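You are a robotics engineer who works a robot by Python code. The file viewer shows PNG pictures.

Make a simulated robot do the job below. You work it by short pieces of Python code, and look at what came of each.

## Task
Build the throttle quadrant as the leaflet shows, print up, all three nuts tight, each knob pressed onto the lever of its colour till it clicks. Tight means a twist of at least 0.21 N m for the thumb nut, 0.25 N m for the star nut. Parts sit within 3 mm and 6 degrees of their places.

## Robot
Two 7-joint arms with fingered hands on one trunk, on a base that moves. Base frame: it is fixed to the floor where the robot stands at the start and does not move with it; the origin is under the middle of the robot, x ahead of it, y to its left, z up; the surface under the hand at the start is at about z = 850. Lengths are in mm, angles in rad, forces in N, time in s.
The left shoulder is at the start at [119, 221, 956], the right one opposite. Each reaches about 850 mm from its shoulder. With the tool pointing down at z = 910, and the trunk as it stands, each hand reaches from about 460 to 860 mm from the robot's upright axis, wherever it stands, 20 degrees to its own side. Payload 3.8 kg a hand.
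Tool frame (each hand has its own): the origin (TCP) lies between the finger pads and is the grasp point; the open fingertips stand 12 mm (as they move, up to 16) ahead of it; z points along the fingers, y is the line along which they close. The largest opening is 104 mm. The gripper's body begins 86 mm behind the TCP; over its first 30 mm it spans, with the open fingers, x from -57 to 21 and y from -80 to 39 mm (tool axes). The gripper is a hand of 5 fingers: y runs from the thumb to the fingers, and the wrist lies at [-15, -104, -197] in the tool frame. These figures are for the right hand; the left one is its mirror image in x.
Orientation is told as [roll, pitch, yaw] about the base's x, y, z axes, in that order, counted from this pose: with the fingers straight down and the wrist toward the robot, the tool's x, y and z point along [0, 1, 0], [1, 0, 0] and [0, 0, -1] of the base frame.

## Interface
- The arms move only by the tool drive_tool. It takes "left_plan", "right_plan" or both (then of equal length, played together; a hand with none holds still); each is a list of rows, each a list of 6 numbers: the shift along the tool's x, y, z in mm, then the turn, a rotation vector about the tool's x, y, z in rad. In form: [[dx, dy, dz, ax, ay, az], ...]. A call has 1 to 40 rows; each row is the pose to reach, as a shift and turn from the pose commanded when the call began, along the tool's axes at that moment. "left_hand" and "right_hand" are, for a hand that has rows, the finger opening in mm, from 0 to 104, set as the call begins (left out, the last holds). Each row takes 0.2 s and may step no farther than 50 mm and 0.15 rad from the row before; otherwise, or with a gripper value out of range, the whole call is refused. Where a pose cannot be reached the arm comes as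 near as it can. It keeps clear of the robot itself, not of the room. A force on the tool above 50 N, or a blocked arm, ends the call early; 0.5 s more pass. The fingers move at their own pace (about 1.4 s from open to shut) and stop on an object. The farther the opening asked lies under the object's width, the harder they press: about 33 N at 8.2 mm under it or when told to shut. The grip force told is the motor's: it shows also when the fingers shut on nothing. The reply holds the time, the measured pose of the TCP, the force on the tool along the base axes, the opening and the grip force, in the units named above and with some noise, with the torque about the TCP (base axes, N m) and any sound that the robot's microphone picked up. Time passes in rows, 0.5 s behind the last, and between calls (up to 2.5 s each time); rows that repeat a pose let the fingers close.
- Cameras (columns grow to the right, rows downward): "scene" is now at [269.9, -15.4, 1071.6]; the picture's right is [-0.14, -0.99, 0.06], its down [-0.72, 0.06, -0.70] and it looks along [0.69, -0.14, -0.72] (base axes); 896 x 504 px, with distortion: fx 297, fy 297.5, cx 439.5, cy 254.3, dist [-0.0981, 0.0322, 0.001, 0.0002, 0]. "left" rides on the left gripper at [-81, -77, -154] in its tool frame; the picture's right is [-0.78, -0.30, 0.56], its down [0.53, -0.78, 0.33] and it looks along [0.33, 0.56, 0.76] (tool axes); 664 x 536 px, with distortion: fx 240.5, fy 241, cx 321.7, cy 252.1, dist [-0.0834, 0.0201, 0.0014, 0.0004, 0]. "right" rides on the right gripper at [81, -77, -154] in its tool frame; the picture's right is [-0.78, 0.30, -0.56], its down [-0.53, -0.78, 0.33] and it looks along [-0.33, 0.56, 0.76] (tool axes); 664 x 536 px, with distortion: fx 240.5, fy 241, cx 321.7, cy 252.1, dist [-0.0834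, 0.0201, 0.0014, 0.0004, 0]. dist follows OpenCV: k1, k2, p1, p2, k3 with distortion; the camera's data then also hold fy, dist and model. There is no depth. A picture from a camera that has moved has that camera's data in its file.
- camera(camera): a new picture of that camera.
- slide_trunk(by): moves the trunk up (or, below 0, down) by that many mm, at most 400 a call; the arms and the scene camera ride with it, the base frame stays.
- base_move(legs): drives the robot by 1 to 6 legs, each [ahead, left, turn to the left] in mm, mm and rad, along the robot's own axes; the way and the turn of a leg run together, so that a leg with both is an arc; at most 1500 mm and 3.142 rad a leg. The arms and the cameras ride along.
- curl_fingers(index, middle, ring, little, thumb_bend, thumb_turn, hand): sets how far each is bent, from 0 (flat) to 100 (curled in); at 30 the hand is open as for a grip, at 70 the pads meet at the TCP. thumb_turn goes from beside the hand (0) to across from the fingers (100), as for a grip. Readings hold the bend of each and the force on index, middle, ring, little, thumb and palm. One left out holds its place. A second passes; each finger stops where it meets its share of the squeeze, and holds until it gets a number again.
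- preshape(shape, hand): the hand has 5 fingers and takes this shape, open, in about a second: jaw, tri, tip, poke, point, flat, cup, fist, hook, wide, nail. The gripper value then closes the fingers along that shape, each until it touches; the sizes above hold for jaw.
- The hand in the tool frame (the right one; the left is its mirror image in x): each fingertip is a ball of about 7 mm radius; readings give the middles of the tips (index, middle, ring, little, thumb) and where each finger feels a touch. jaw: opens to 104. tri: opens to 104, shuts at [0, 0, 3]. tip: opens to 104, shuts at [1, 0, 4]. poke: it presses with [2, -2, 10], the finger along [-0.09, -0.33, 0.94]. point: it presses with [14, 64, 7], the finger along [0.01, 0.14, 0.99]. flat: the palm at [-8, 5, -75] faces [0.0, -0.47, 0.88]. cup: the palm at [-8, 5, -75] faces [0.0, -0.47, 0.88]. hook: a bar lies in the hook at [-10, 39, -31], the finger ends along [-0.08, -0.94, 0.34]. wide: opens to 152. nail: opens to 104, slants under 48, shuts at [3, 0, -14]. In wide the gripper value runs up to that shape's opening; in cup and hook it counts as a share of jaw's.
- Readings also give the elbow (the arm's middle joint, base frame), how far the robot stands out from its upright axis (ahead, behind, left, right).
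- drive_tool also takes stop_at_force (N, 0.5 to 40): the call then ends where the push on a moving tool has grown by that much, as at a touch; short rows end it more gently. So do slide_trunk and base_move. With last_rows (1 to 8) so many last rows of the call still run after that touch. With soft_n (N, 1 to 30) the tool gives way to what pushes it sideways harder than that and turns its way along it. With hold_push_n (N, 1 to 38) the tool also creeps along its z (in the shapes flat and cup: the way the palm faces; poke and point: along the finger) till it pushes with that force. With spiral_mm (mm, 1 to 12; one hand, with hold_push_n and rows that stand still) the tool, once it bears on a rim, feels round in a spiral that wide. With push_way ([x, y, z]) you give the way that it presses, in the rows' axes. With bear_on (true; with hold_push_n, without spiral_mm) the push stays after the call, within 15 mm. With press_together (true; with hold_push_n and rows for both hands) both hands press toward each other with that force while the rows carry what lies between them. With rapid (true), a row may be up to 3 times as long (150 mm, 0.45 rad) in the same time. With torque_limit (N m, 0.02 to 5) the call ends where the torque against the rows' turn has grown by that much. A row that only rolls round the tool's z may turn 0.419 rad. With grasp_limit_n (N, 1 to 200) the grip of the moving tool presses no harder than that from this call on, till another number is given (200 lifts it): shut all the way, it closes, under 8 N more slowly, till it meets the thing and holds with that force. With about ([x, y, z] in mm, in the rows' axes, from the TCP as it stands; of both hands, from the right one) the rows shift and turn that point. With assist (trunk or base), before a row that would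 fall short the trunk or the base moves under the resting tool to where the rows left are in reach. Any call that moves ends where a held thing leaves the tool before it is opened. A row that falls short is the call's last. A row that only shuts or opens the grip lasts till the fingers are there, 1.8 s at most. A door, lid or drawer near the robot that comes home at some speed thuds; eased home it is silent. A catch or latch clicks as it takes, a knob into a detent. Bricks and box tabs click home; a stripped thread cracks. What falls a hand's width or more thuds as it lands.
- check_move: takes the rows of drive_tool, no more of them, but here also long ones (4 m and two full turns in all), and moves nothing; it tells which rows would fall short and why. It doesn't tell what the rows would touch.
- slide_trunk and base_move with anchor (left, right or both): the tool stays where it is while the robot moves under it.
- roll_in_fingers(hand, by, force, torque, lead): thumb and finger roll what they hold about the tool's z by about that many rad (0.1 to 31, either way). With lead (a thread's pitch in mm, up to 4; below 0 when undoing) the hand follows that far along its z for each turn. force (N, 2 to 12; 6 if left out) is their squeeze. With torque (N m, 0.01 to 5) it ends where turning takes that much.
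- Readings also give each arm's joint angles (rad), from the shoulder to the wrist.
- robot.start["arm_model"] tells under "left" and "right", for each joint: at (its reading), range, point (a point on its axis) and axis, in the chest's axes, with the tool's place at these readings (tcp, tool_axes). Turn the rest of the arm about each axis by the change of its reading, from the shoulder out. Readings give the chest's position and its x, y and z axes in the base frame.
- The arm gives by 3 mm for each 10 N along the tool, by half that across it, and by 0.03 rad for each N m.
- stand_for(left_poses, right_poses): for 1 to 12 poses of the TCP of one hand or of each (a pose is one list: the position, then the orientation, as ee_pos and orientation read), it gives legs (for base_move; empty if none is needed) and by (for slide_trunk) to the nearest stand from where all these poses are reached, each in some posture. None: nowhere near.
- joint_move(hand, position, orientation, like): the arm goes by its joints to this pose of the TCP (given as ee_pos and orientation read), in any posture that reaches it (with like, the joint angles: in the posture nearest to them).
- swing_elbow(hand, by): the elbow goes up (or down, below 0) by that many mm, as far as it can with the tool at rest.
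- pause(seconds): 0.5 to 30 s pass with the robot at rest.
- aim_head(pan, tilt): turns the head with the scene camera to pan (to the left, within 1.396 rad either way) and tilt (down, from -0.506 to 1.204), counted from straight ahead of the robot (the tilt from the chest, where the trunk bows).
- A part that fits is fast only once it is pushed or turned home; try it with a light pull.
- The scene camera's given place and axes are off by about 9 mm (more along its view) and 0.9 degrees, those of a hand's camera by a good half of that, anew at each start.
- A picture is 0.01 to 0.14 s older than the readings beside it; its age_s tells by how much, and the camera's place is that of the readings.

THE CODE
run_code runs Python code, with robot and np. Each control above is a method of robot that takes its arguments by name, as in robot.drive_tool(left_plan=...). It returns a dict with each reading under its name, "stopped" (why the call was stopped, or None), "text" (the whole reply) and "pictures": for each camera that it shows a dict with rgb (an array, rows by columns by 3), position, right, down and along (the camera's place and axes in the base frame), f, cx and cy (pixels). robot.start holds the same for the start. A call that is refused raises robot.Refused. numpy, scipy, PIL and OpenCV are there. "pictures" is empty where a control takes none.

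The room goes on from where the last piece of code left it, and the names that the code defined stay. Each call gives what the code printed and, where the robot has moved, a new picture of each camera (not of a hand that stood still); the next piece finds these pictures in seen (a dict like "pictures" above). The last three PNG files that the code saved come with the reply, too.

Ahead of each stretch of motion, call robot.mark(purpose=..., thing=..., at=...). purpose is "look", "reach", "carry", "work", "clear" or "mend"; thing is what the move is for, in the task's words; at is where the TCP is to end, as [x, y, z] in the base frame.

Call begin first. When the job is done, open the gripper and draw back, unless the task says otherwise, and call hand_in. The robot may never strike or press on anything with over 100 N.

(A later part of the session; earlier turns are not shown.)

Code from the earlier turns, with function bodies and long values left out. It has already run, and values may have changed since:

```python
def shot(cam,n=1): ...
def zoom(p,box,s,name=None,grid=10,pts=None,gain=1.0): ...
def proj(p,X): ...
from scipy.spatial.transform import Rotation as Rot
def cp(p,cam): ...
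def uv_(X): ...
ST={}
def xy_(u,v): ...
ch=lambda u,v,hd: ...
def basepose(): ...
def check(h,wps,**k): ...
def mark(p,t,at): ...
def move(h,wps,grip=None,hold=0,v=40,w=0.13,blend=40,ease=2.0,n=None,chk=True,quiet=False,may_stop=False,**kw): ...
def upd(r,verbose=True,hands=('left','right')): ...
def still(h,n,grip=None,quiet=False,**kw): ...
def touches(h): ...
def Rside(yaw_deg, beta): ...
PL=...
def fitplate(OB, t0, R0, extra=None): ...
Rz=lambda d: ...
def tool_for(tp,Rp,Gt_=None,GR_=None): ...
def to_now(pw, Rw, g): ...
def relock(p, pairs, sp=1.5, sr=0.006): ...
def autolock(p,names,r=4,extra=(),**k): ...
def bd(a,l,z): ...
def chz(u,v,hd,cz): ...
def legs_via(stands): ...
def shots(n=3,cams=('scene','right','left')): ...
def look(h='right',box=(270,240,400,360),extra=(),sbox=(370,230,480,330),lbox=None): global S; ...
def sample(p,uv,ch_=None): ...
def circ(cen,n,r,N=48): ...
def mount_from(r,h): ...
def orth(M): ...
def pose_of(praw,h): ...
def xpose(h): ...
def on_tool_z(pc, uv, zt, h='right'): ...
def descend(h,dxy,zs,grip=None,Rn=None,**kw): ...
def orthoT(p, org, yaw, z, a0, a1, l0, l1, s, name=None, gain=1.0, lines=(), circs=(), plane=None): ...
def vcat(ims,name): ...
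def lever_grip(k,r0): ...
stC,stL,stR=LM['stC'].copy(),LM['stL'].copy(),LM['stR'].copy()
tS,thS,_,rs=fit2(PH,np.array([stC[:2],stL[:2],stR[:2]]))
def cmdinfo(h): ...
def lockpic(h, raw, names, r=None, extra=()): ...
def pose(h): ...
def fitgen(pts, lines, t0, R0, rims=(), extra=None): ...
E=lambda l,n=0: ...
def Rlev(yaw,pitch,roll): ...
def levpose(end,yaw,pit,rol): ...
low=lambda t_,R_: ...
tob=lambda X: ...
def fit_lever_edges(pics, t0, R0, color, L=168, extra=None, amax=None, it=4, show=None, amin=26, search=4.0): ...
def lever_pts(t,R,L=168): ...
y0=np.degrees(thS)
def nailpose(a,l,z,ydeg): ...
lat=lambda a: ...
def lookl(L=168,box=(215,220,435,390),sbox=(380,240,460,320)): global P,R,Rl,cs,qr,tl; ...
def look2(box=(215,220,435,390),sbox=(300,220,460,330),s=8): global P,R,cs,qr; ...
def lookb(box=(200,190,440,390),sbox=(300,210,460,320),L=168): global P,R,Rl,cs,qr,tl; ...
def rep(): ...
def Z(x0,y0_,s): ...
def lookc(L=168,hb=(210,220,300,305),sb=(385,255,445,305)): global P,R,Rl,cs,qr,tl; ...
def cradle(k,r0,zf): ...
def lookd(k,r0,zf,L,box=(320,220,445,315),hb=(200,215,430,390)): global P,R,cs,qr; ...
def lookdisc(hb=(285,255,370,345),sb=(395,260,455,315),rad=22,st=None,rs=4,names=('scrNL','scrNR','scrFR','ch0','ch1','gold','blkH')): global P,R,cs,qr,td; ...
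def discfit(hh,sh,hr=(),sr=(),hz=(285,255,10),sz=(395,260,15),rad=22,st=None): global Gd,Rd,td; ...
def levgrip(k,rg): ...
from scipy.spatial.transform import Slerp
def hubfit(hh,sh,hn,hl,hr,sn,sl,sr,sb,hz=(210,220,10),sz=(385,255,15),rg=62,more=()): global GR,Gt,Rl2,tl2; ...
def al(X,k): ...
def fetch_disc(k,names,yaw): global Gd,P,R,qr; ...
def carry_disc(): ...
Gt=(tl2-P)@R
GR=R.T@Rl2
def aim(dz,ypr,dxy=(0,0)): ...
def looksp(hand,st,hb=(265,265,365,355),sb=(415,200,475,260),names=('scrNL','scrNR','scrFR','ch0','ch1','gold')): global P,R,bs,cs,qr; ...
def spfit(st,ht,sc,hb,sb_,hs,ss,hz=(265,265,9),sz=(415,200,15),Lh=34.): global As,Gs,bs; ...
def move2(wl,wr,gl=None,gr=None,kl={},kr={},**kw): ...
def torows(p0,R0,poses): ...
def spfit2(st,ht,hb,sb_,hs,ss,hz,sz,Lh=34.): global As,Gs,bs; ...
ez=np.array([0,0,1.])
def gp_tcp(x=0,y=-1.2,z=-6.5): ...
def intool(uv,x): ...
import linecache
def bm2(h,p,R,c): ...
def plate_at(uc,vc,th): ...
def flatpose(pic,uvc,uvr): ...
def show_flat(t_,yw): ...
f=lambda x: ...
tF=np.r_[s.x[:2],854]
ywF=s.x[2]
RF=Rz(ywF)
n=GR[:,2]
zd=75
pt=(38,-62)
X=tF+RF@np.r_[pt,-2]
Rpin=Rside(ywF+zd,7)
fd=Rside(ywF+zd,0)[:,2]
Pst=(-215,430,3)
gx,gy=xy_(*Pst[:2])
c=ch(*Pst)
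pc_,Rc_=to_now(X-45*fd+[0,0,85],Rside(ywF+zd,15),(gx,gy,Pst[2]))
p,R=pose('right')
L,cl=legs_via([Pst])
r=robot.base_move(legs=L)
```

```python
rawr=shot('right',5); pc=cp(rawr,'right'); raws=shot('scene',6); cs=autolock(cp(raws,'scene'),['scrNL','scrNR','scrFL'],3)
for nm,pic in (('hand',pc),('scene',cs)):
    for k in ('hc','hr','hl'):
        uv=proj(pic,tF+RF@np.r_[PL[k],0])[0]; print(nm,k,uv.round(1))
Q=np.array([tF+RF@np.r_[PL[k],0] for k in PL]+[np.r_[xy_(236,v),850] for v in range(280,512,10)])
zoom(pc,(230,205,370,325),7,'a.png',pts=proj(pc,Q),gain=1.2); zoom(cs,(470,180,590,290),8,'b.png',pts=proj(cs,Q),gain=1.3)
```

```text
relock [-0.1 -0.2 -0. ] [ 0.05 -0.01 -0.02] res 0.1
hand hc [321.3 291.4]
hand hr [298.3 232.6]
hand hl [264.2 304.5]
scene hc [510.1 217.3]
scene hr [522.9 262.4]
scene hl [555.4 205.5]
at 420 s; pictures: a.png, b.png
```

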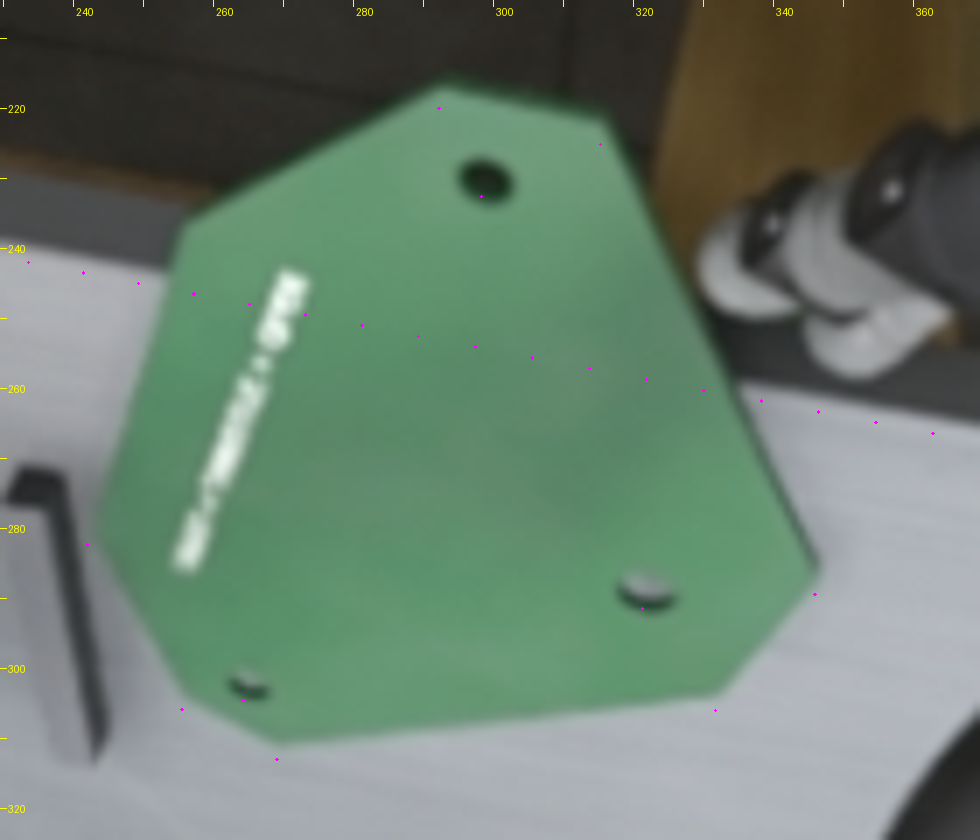

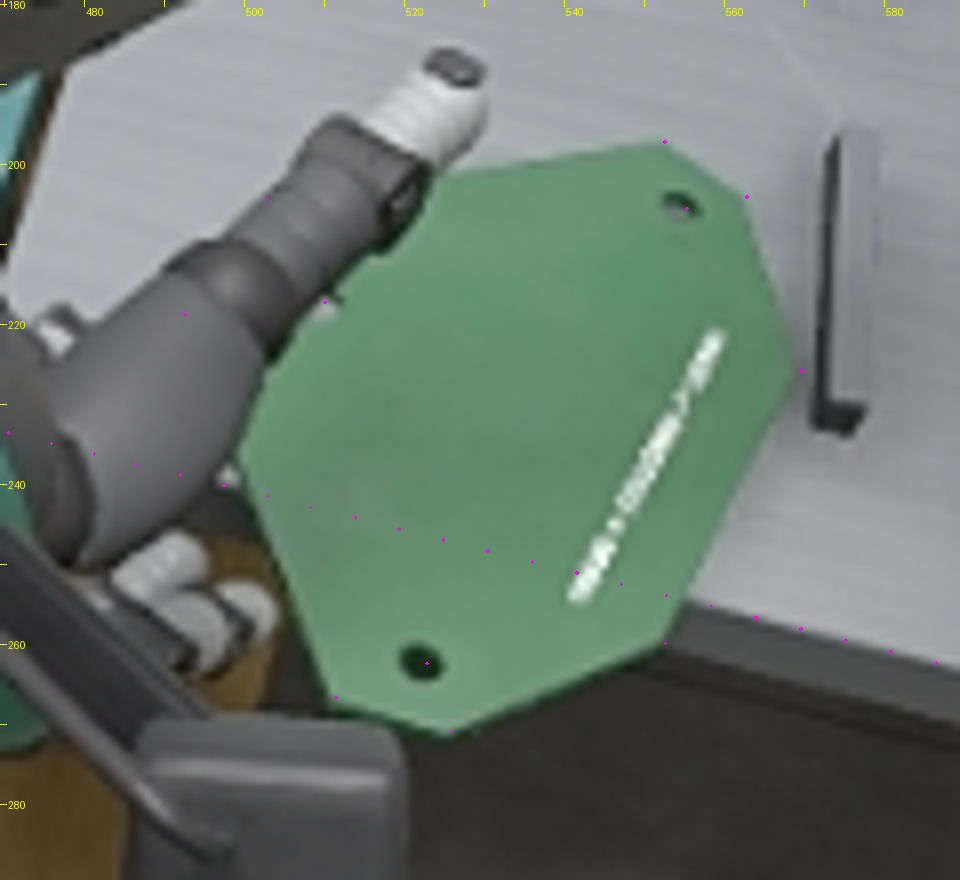

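```python
tF=tF+[0.2,1.2,0]; X=tF+RF@np.r_[pt,-2]
zh=Z(230,205,7); pk={'hr':(486,182),'hc':(647,592),'hl':(249,685),'c6':(444,87),'c7':(607,121),'c5':(186,230),'c8':(819,573),'c1':(723,693),'c2':(279,743)}
qr=relock(pc,[(tF+RF@np.r_[PL[k],0],zh(*v)) for k,v in pk.items()],sp=3,sr=0.002)
P,R=pose_of(rawr,'right'); off=P+np.array(qr['position'])-pc['position']-pose('right')[0]; print('true-cmd',off)
mark('reach','green plate',X)
pre=X-52*fd-off
r=move('right',[(pre+[0,0,35],Rside(ywF+zd,9)),(pre,Rpin)],grip=30,grasp_limit_n=200,v=25,blend=20,hold=1)
rawr=shot('right',5); pc=cp(rawr,'right')
Q=np.array([tF+RF@np.r_[PL[k],0] for k in PL]+[np.r_[xy_(236,v),850] for v in range(280,512,10)])
zoom(pc,(230,220,400,370),6,'a.png',pts=proj(pc,Q),gain=1.3)
print(cmdinfo('right')[2].round(1))
```

```text
relock [1.6 0.7 2.5] [ 0.08 -0.09 -0.06] res 1.14
true-cmd [1.46 0.97 3.18]
t422.1 right [249.6 408.2 848.4] [  0.1  82.7 138.9] F [0.5, 0.3, 0.2] T [0.01, -0.01, 0.02] w 29.9 g 0.0 ff [0.1, 0.1, 0.1, 0.0, 0.0, 0.0] q [ 1.76 -0.01 -2.18  1.9   1.11 -1.71 -0.36]
  >> right joints allow a turn about the tool's z of: [1.396, -1.222]
[[  8.1  21.9   3.9]
 [ -8.9  21.9   3.9]
 [-25.2  -7.1 -56.1]
 [-37.1  -8.1 -62. ]
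 [  0.1 -22.2   3. ]]
at 422 s; pictures: scene, right, a.png
```

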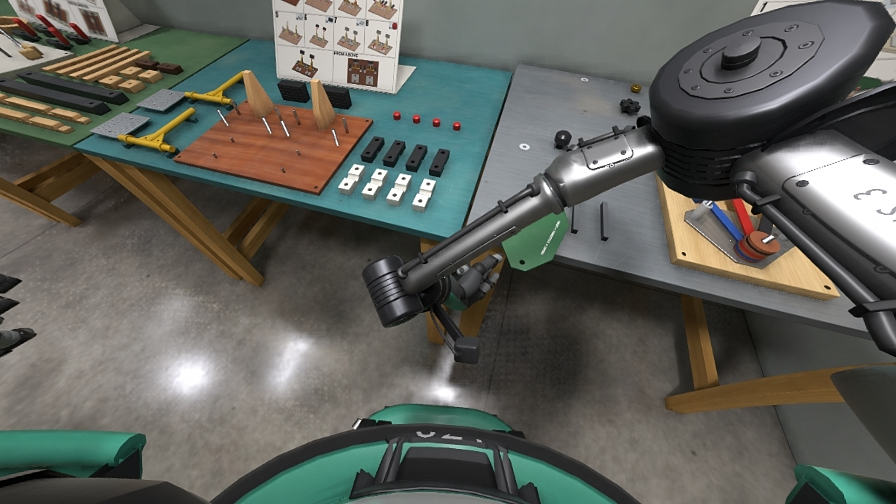

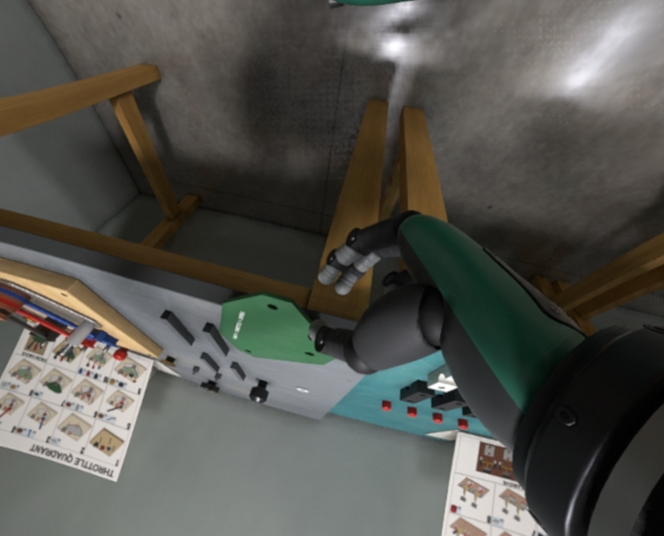

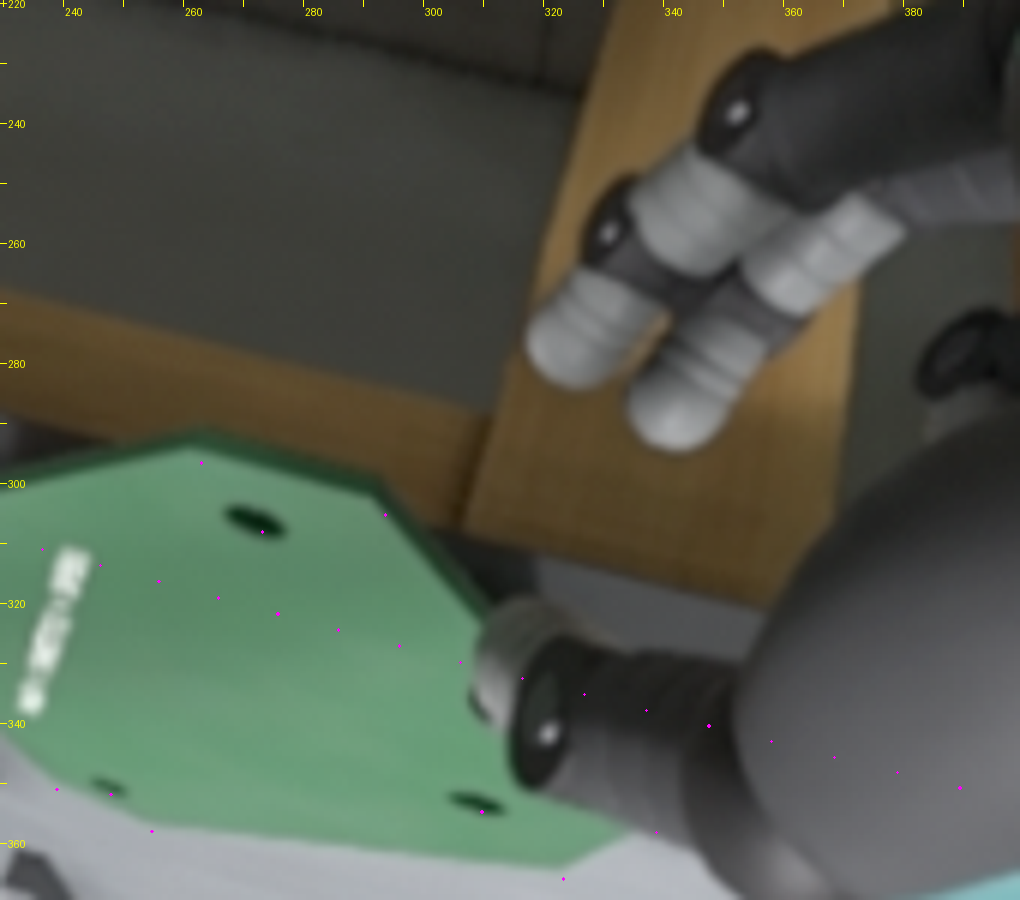

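```python
zh=Z(230,220,6); pk={'hr':(255,521),'hc':(477,802),'hl':(109,787),'c6':(192,445),'c7':(372,496),'c1':(563,868),'c2':(147,821)}
qr=relock(pc,[(tF+RF@np.r_[PL[k],0],zh(*v)) for k,v in pk.items()],sp=3,sr=0.002)
P,R=pose_of(rawr,'right'); off=P+np.array(qr['position'])-pc['position']-pose('right')[0]; print('true-cmd',off)
tg_=X-Rpin@[0,1.5,3.5]-off; print(tg_, 'left finger u',uv_(tg_+off+Rpin@[-9,10,4]))
r=move('right',[(tg_,Rpin)],v=10,stop_at_force=3)
print(touches('right'))
```

```text
relock [2.  1.6 0.9] [ 0.   -0.05 -0.11] res 0.75
true-cmd [2.27 0.24 2.34]
[284.47 378.36 851.57] left finger u [226.99 427.16]
t424.5 right [284.3 377.6 853. ] [ -0.2  82.6 138.7] F [0.0, -0.3, -0.1] T [0.05, -0.02, 0.01] w 29.6 g 0.1 ff [0.0, 0.0, 0.0, 0.0, 0.0, 0.1] q [ 1.76  0.13 -2.19  1.91  1.02 -1.68 -0.46]
  >> right joints allow a turn about the tool's z of: [3.665, -1.396]
None
at 425 s; pictures: scene, right
```

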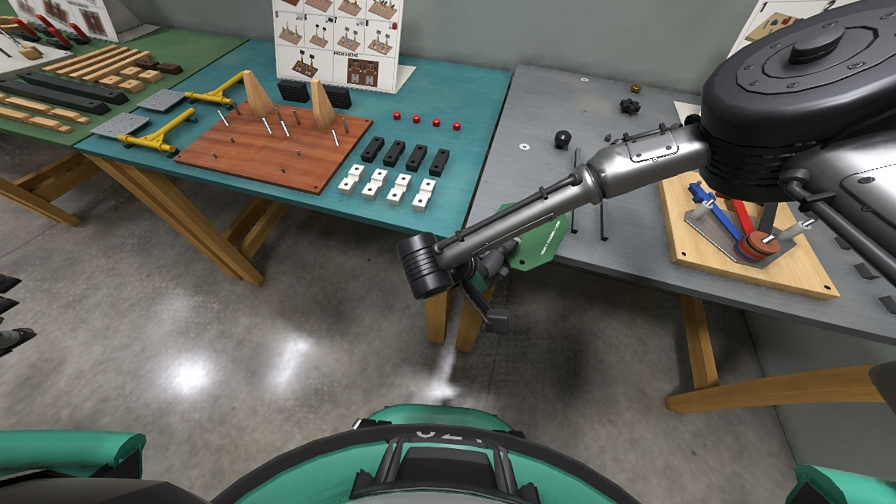

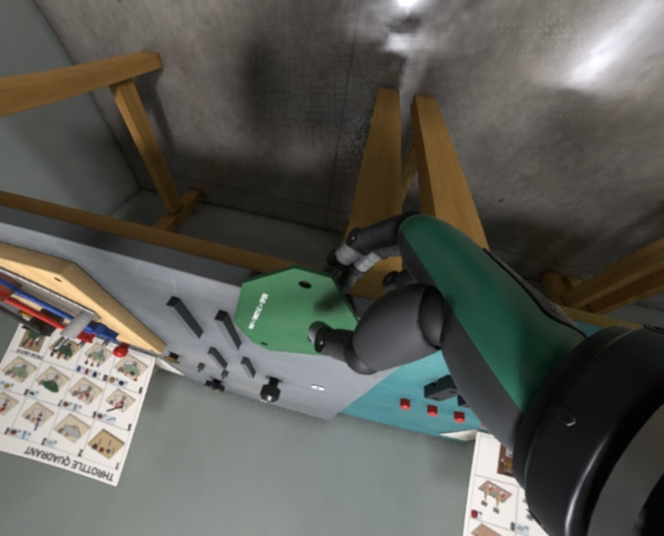

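```python
r=still('right',4,grip=0)
print(cmdinfo('right')[2].round(1))
rawr=shot('right',5); pc=cp(rawr,'right'); P,R=pose_of(rawr,'right')
zoom(pc,(220,220,400,370),6,'a.png',gain=1.3)
```

```text
t426.8 right [284.2 378.1 853.2] [  0.1  82.6 139.1] F [-0.6, 1.0, 1.6] T [-0.03, 0.05, -0.01] w 0.0 g 33.2 ff [13.7, 17.3, 0.1, 0.0, 32.7, 0.1] q [ 1.76  0.13 -2.19  1.91  1.02 -1.68 -0.46]
  >> left_mean force: [-0.1, 0.11, -0.09]
  >> right_mean force: [-0.57, 0.07, 0.35]
  >> right_touch: [[9.2, 2.0, 3.3], [-8.1, 2.2, 3.4], -, -, [-0.8, -2.2, 2.9]]
  >> right joints allow a turn about the tool's z of: [3.665, -1.396]
[[  9.1   6.1   2.8]
 [ -8.1   5.9   4. ]
 [-25.   -7.3 -61.3]
 [-36.2  -7.7 -66.8]
 [  0.1  -7.    1.9]]
at 427 s; pictures: scene, right, a.png
```

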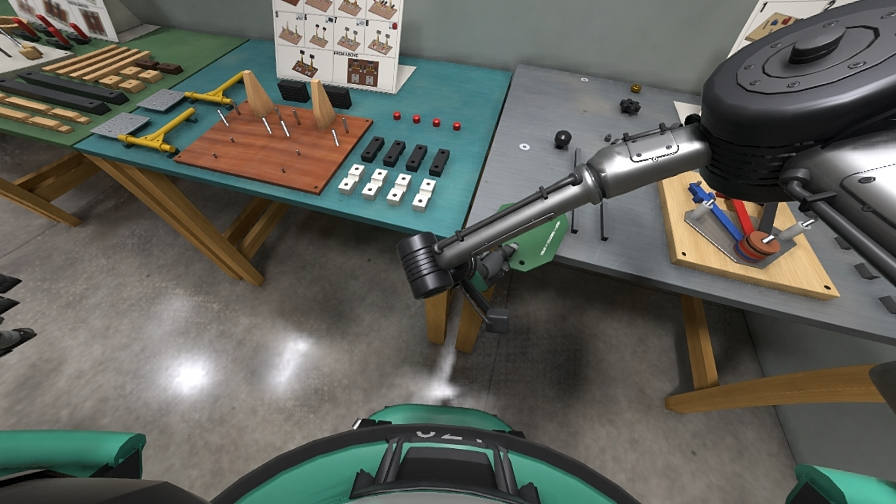

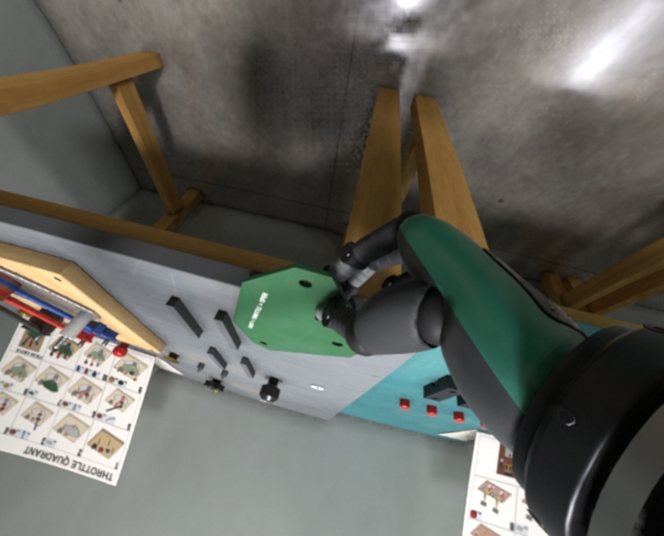

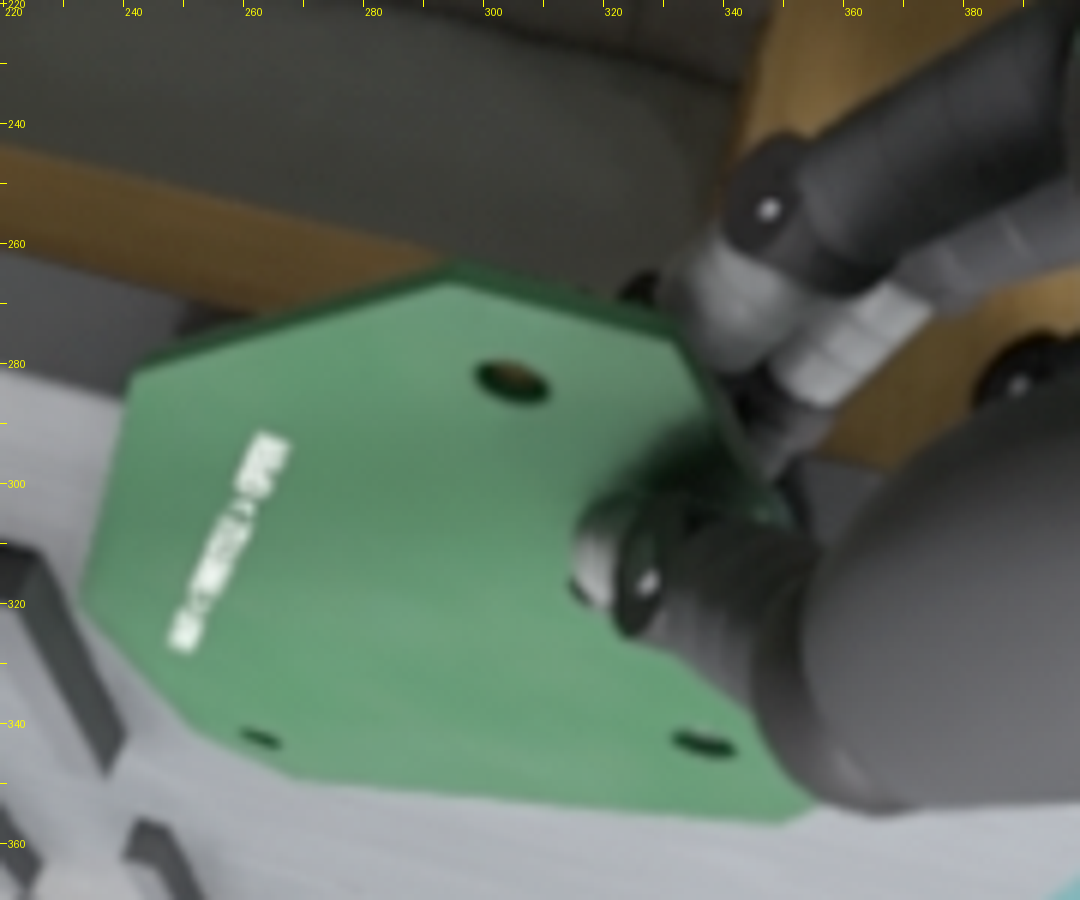

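```python
p,R=pose('right')
mark('carry','green plate',bd(38,-62,920))
r=move('right',[(p+[0,0,45],Rside(ywF+zd,-1))],v=10,w=0.03,hold=2,may_stop=True)
rawr=shot('right',5); pc=cp(rawr,'right'); P,R=pose_of(rawr,'right')
zoom(pc,(220,220,400,370),6,'a.png',gain=1.3)
```

```text
t428.9 right [284.  378.6 898. ] [179.6  88.9 -41.5] F [-1.1, 0.7, -1.4] T [0.08, 0.1, 0.01] w 0.0 g 33.2 ff [16.0, 18.0, 0.0, 0.0, 32.2, 0.0] q [ 1.82  0.08 -2.18  1.94  1.04 -1.82 -0.44]
  >> left_mean force: [-0.33, -0.11, -0.08]
  >> right_mean force: [0.52, -0.11, -2.06]
  >> right_touch: [[8.5, 0.8, 4.2], [-7.6, 0.8, 4.0], -, -, [0.8, -2.1, 1.8]]
  >> right joints allow a turn about the tool's z of: [1.222, -1.222]
at 429 s; pictures: scene, right, a.png
```

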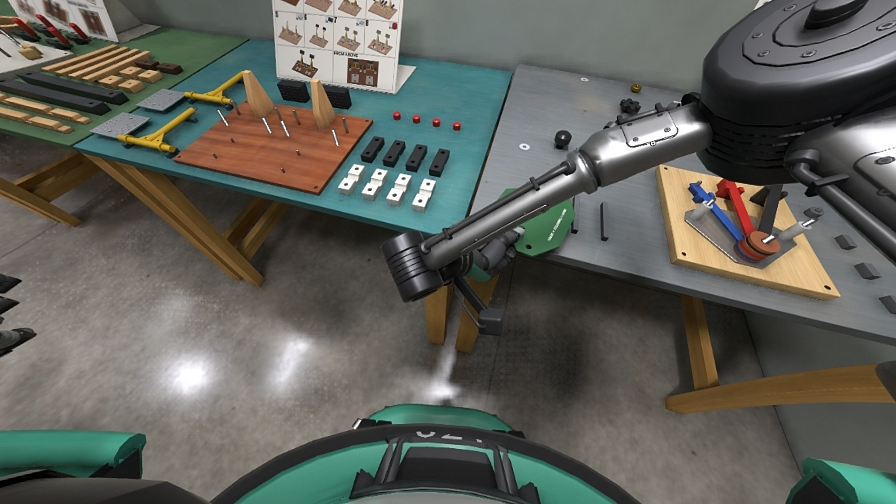

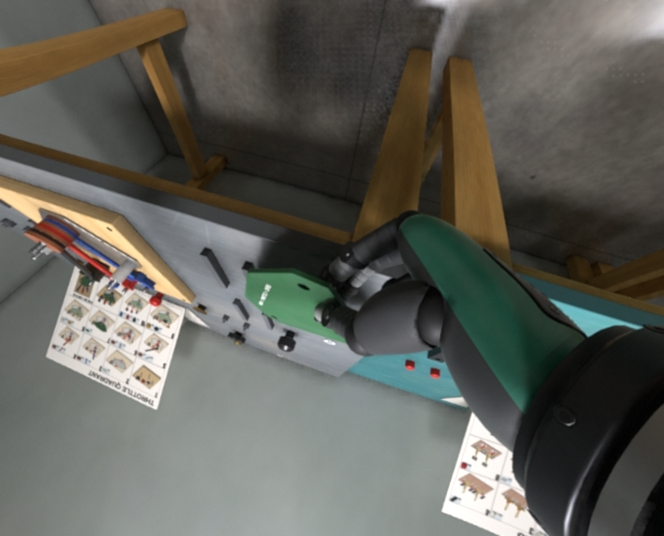

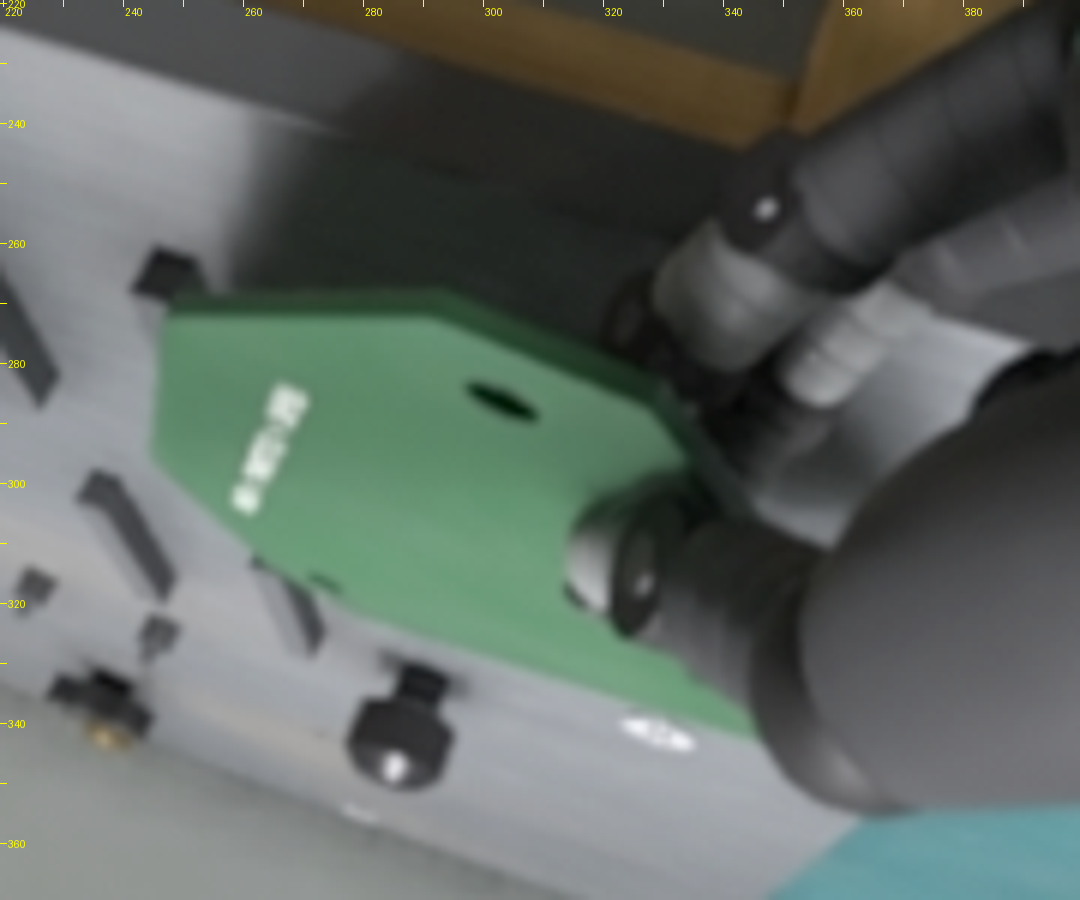

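```python
zh=Z(220,220,6); pk={'hr':(502,402),'hl':(325,581),'c5':(166,316),'c6':(428,316),'c7':(648,405),'c4':(150,455)}
raws=shot('scene',6); cs=autolock(cp(raws,'scene'),['scrNL','scrNR','scrFL'],3)
OB=[(pc,k,zh(*v),1) for k,v in pk.items()]
t,Rp,res=fitplate(OB,tF+[0,0,40],RF); print(res.round(1))
Gt=R.T@(t-P); GR=R.T@Rp; n=GR[:,2]
print('droop',np.degrees(np.arctan2(n[2],-n[1])),'roll',np.degrees(np.arctan2(n[0],-n[1])),'TCP in plate',((-Gt)@GR).round(1))
Q=np.array([t+Rp@np.r_[PL[k],0] for k in PL]); print(Q[:,2].round(0))
zoom(pc,(220,220,400,370),6,'a.png',gain=1.3,pts=proj(pc,Q)); zoom(cs,(470,170,590,280),8,'b.png',pts=proj(cs,Q),gain=1.3)
pP,RP=tool_for(np.r_[tS,925],Rz(y0)); print(pP,RP.round(3))
for st in [(61,175,-48),(40,180,-48),(20,180,-48)]: print(st,bm2('right',pP,RP,ch(*st)),bm2('right',pP+[0,0,40],RP,ch(*st)),legs_via([st])[1],legs_via([(-60,230,-40),st])[1])
```

```text
relock [-0.1 -0.3 -0.2] [ 0.03 -0.01 -0.02] res 0.12
[-0.5 -0.9  0.  -0.1 -0.3 -0.2  0.6  0.3 -0.   0.5  0.2  0.4]
droop 6.874373402905871 roll 1.3102750230793552 TCP in plate [ 37.5 -66.1  -0.4]
[894. 884. 898. 893. 883. 882. 885. 893. 898. 900. 897.]
[ 350.8  -113.65  924.57] [[ 0.91  0.07  0.41]
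 [-0.42  0.1   0.9 ]
 [ 0.02 -0.99  0.12]]
(61, 175, -48) 0.71 0.66 [178, 135, 91, 43, 2, -33, 25, 79] [196, 172, 146, 121, 91, 71, 52, 35, 29, 36, 45, 54, 61, 68, 74, 79]
(40, 180, -48) 0.77 0.74 [180, 140, 99, 54, 16, -17, 25, 80] [196, 172, 146, 121, 91, 71, 52, 35, 30, 36, 45, 53, 61, 68, 74, 80]
(20, 180, -48) 0.77 0.75 [183, 145, 107, 64, 28, -2, 27, 86] [196, 172, 146, 121, 91, 71, 52, 35, 31, 37, 46, 55, 64, 72, 79, 86]
at 429 s; pictures: a.png, b.png
```

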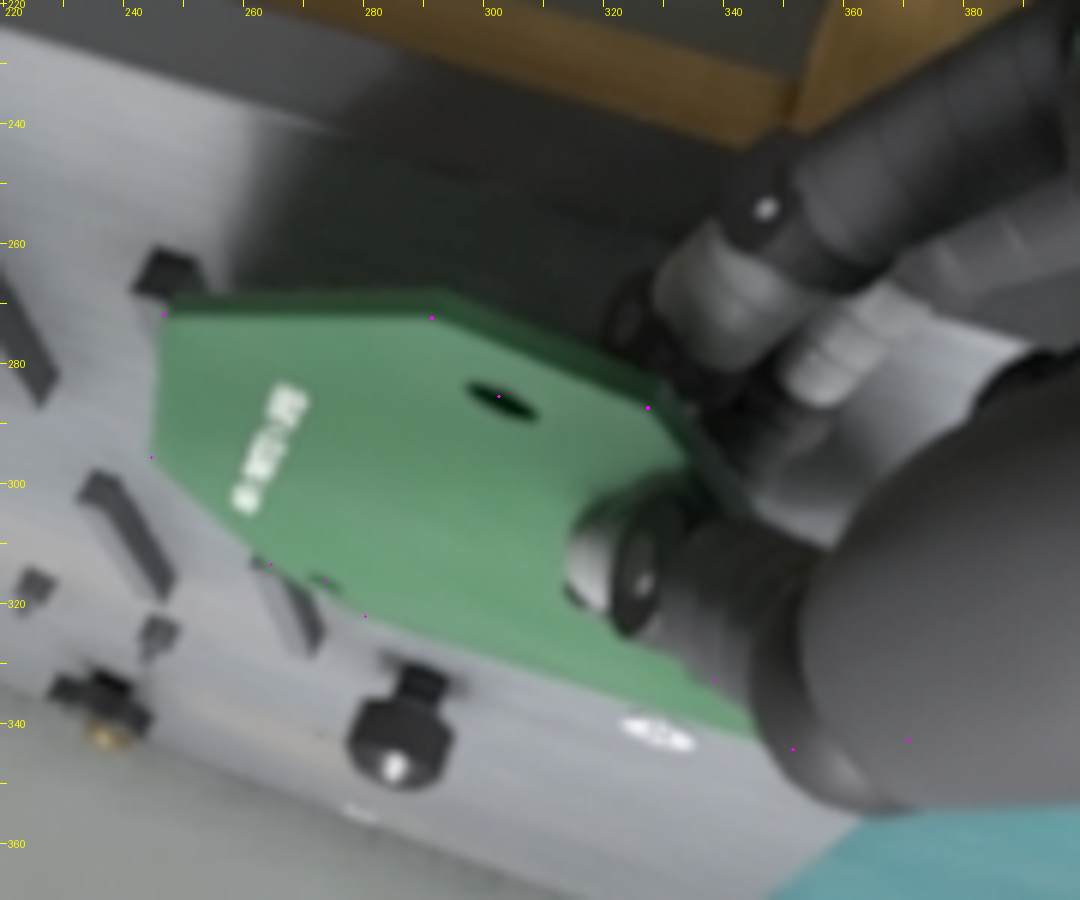

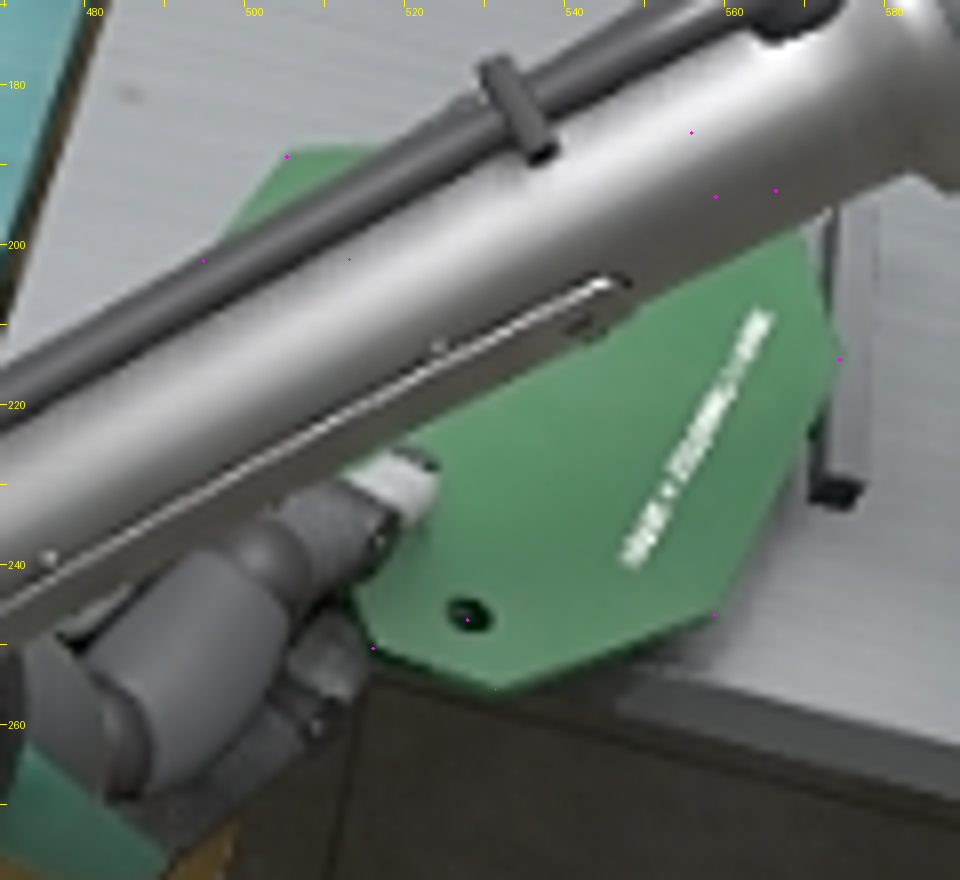

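```python
goal=(55,175,-48); best=[]
for via in [(u,v,h) for u in (-160,-130,-100,-70) for v in (130,160,190,220) for h in (-48,-40,-30)]:
    L,cl=legs_via([via,goal]); best.append((min(cl),round(sum(np.hypot(l[0],l[1]) for l in L)),via))
print(sorted([b for b in best if b[0]>=55],key=lambda b:b[1])[:6])
gx,gy=xy_(*goal[:2])
pW=pP+[25,-45,68]; pc_,Rc_=to_now(pW,RP,(gx,gy,goal[2])); print(pc_,uv_(pc_))
p,R=pose('right')
def yawpose(ps_,b): return Rside(ps_,b)
y1=ywF+zd; y2=np.degrees(np.arctan2(Rc_[1,2],Rc_[0,2])); print(y1,y2)
wps=[(p+[15,0,50],Rside(y1+3,-4)),((p+pc_)/2+[45,0,42],Rside((y1+y2)/2,-7)),(pc_,Rc_)]
r_=check('right',wps,v=25,w=0.1)
```

```text
[(70, 410, (-100, 220, -48)), (65, 414, (-70, 190, -40)), (58, 423, (-130, 220, -40)), (81, 425, (-130, 220, -48)), (72, 429, (-100, 190, -40)), (74, 431, (-100, 190, -48))]
[290.69 484.31 992.57] [206.31 525.83]
-40.974261238461054 116.53892063917321
32 rows: every row is in reach
right fingertips at the last pose, as now bent (base frame): [[297.0, 491.0, 988.0], [282.0, 484.0, 988.0], [297.0, 415.0, 989.0], [289.0, 405.0, 989.0], [291.0, 486.0, 1000.0]]
at 429 s; pictures: scene
```

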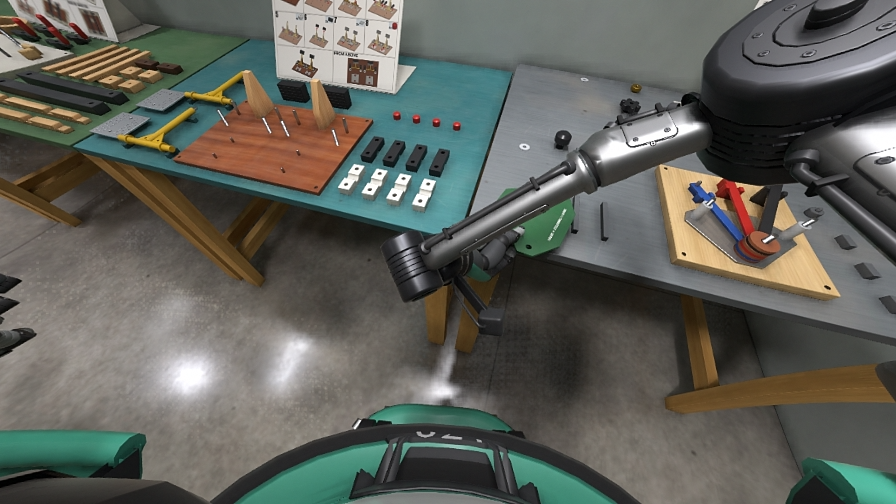

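```python
p,R=pose('right')
pa=np.r_[xy_(255,405),992.]
r=move('right',[(p+[12,0,45],Rside(y1+8,-4)),(pa,Rside(28,-7))],v=25,w=0.1,may_stop=True)
assert ST['right_finger forces'][4]>20
L,cl=legs_via([(-110,215,-48),goal]); print(np.round(L,2),cl)
r=robot.base_move(legs=L); upd(r); print(basepose(),uv_(np.r_[basepose()[0],0]))
```

```text
Traceback (most recent call last):
  File "code290", line 3, in <module>
    r=move('right',[(p+[12,0,45],Rside(y1+8,-4)),(pa,Rside(28,-7))],v=25,w=0.1,may_stop=True)
  File "code35", line 6, in move
    if not t.startswith('every row is in reach'): raise RuntimeError(t)
                                                  ^^^^^^^^^^^^^^^^^^^^^
RuntimeError: right hand would fall short: row 11, 12, 13, 14, 15 (row 11: joint 4 at its end (1 is at the shoulder); short by 6.0 mm and 0.105 rad; the last pose is in reach with the trunk moved by 50.0 mm; with assist the robot looks for a place from which the rows are in reach)
right fingertips at the last pose, as now bent (base frame): [[326.0, 351.0, 987.0], [318.0, 366.0, 987.0], [250.0, 349.0, 989.0], [239.0, 357.0, 989.0], [320.0, 357.0, 999.0]]
at 429 s; pictures: scene
```

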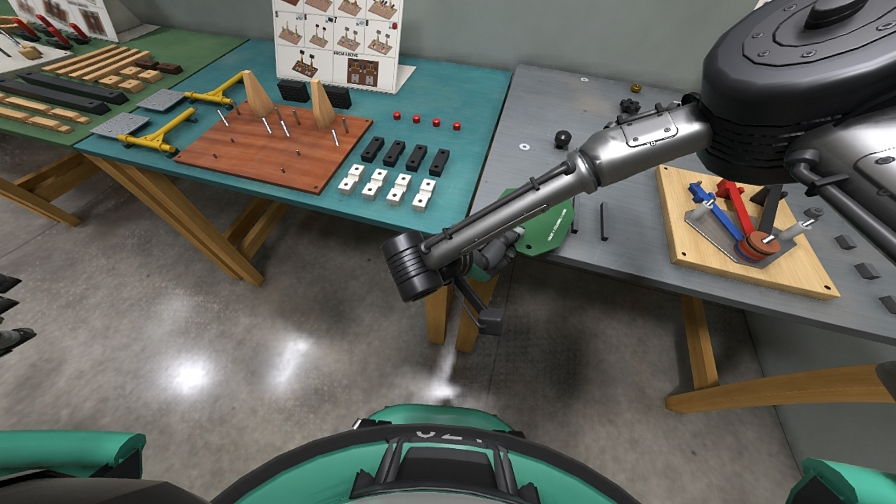

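```python
pa=np.r_[xy_(300,480),992.]
wps=[(p+[22,14,45],Rside(y1+10,-4)),(pa,Rside(35,-7))]
pH,RH=to_now(pP+[0,0,25],RP,(gx,gy,goal[2]))
r_=check('right',wps+[((pa+pH)/2+[15,0,20],Rside(80,-7)),(pH,RH)],v=30,w=0.13)
if r_['text'].startswith('every'):
    r=move('right',wps,v=25,w=0.1,may_stop=True)
    assert ST['right_finger forces'][4]>20
    L,cl=legs_via([(-110,215,-48),goal]); print(np.round(L,2),cl)
    r=robot.base_move(legs=L); upd(r); print(basepose(),uv_(np.r_[basepose()[0],0]))
```

```text
24 rows: every row is in reach
right fingertips at the last pose, as now bent (base frame): [[247.0, 500.0, 945.0], [231.0, 493.0, 945.0], [247.0, 424.0, 946.0], [238.0, 414.0, 946.0], [240.0, 495.0, 957.0]]
t432.6 right [376.1 423.7 991.9] [177.3  83.   32.4] F [-0.6, -0.3, -1.9] T [-0.1, 0.09, 0.0] w 0.0 g 32.9 ff [16.0, 17.7, 0.0, 0.0, 31.9, 0.1] q [ 2.04  0.93 -2.25  2.31  0.21 -0.69 -1.52]
  >> right_touch: [[8.4, 1.0, 3.6], [-7.0, 1.8, 4.9], -, -, [0.9, -3.3, 2.7]]
  >> right joints allow a turn about the tool's z of: [5.585, -2.269]
[[ 158.25 -190.78   -0.89]
 [ 154.09   71.28    0.  ]] [200, 180, 159, 133, 113, 95, 79, 92, 85, 83, 83, 84, 84, 83, 82, 81]
t436.5 left [557.8 334.8 989.1] [  -0.1   -0.1 -165. ] F [0.3, -1.2, 0.0] T [-0.02, 0.03, -0.01] w 25.1 g 0.2 ff [0.1, 0.0, 0.1, 0.0, 0.1, 0.0] q [ 1.51  2.11 -1.39  1.99  2.22 -1.89 -2.07]
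t436.5 right [ 383.9 -266.2  990.6] [-179.    83.3  -15.1] F [0.0, 0.5, -1.8] T [0.04, 0.09, 0.01] w 0.0 g 33.4 ff [16.2, 17.7, 0.0, 0.0, 31.8, 0.0] q [ 2.04  0.93 -2.25  2.31  0.21 -0.69 -1.52]
  >> right_touch: [[9.1, 1.1, 3.3], [-6.5, 0.6, 4.5], -, -, [1.3, -2.8, 2.3]]
(array([ 80.7, 163.2]), np.float64(-0.839304250845636)) [ 52.51 174.33]
at 437 s; pictures: scene, right, left
```

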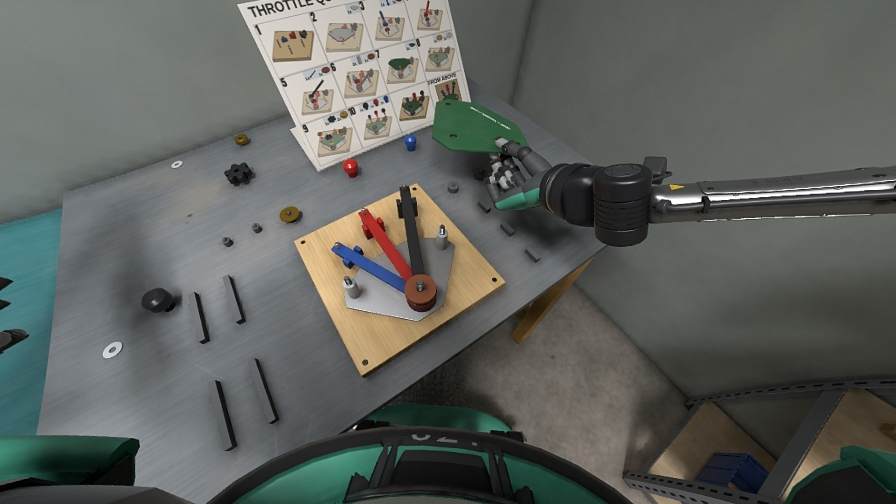

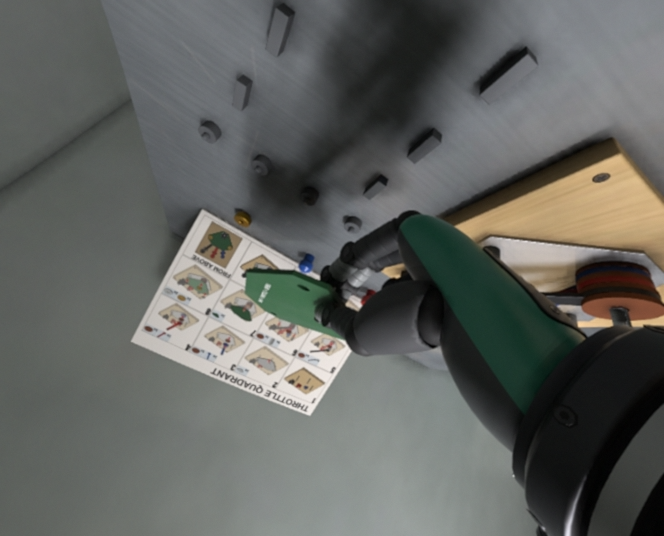

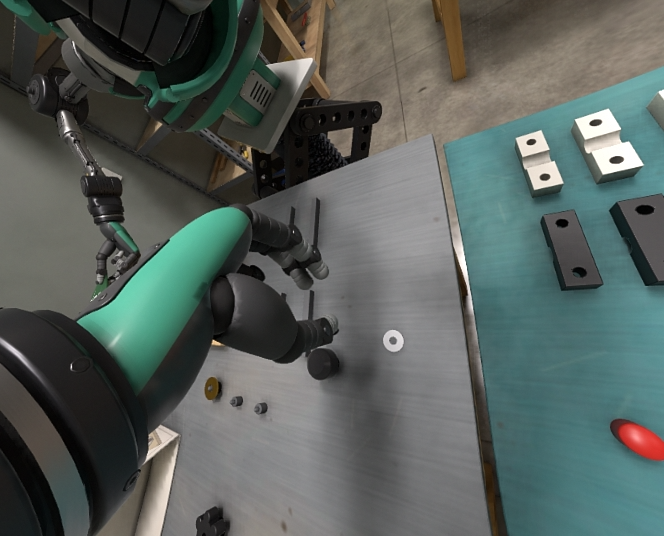

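```python
raws=shot('scene',8); cs0=autolock(cp(raws,'scene'),['scrNL','scrNR','scrFL','scrFR'],3)
Q=np.concatenate([circ(s_,ez,3.3,10) for s_ in (stC,stL,stR)])
zoom(cs0,(330,210,460,320),9,'c.png',pts=proj(cs0,Q),gain=1.3)
p,R=pose('right'); pH=pP+[0,0,20]
mark('carry','green plate',pP-[0,0,5])
r=move('right',[((p+pH)/2+[15,0,20],Rside(25,-7)),(pH+[0,0,18],RP),(pH,RP)],v=22,w=0.1,blend=18,hold=2,may_stop=True)
def look_gp(hb=(235,245,365,350),sb=(325,185,480,310),names=('scrNL','scrNR','scrFL','scrFR')):
    global rawr,pc,cs,P,R,t,Rp
    rawr=shot('right',6); pc=cp(rawr,'right'); P,R=pose_of(rawr,'right'); raws=shot('scene',8); cs=autolock(cp(raws,'scene'),list(names),3)
    t=P+R@Gt; Rp=R@GR
    Q=np.array([t+Rp@np.r_[PL[k],0] for k in PL]+[stC,stL,stR])
    zoom(pc,hb,8,'a.png',gain=1.3,pts=proj(pc,Q)); zoom(cs,sb,8,'b.png',pts=proj(cs,Q),gain=1.3)
look_gp(names=('scrNL','scrFL'))
```

```text
relock [-0.6 -0.2  0.2] [-0.05  0.07  0.01] res 0.11
t440.6 right [ 350.2 -113.   944.6] [168.   83.1  53.5] F [-0.1, 0.4, -2.2] T [-0.14, 0.02, 0.0] w 0.0 g 32.9 ff [16.3, 17.2, 0.0, 0.0, 31.5, 0.0] q [ 1.89  0.75 -2.22  1.81 -0.22  0.83 -1.87]
  >> left_mean force: [-0.14, 0.11, 0.12]
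  >> right_mean force: [0.02, -0.12, -1.81]
  >> right_touch: [[8.5, 0.7, 4.5], [-8.3, 1.3, 4.6], -, -, [0.8, -2.2, 1.9]]
  >> right joints allow a turn about the tool's z of: [1.745, -1.047]
relock [-0.  -0.1 -0. ] [-0.05  0.02 -0.04] res 0.02
at 441 s; pictures: scene, right, left, c.png, a.png, b.png
```

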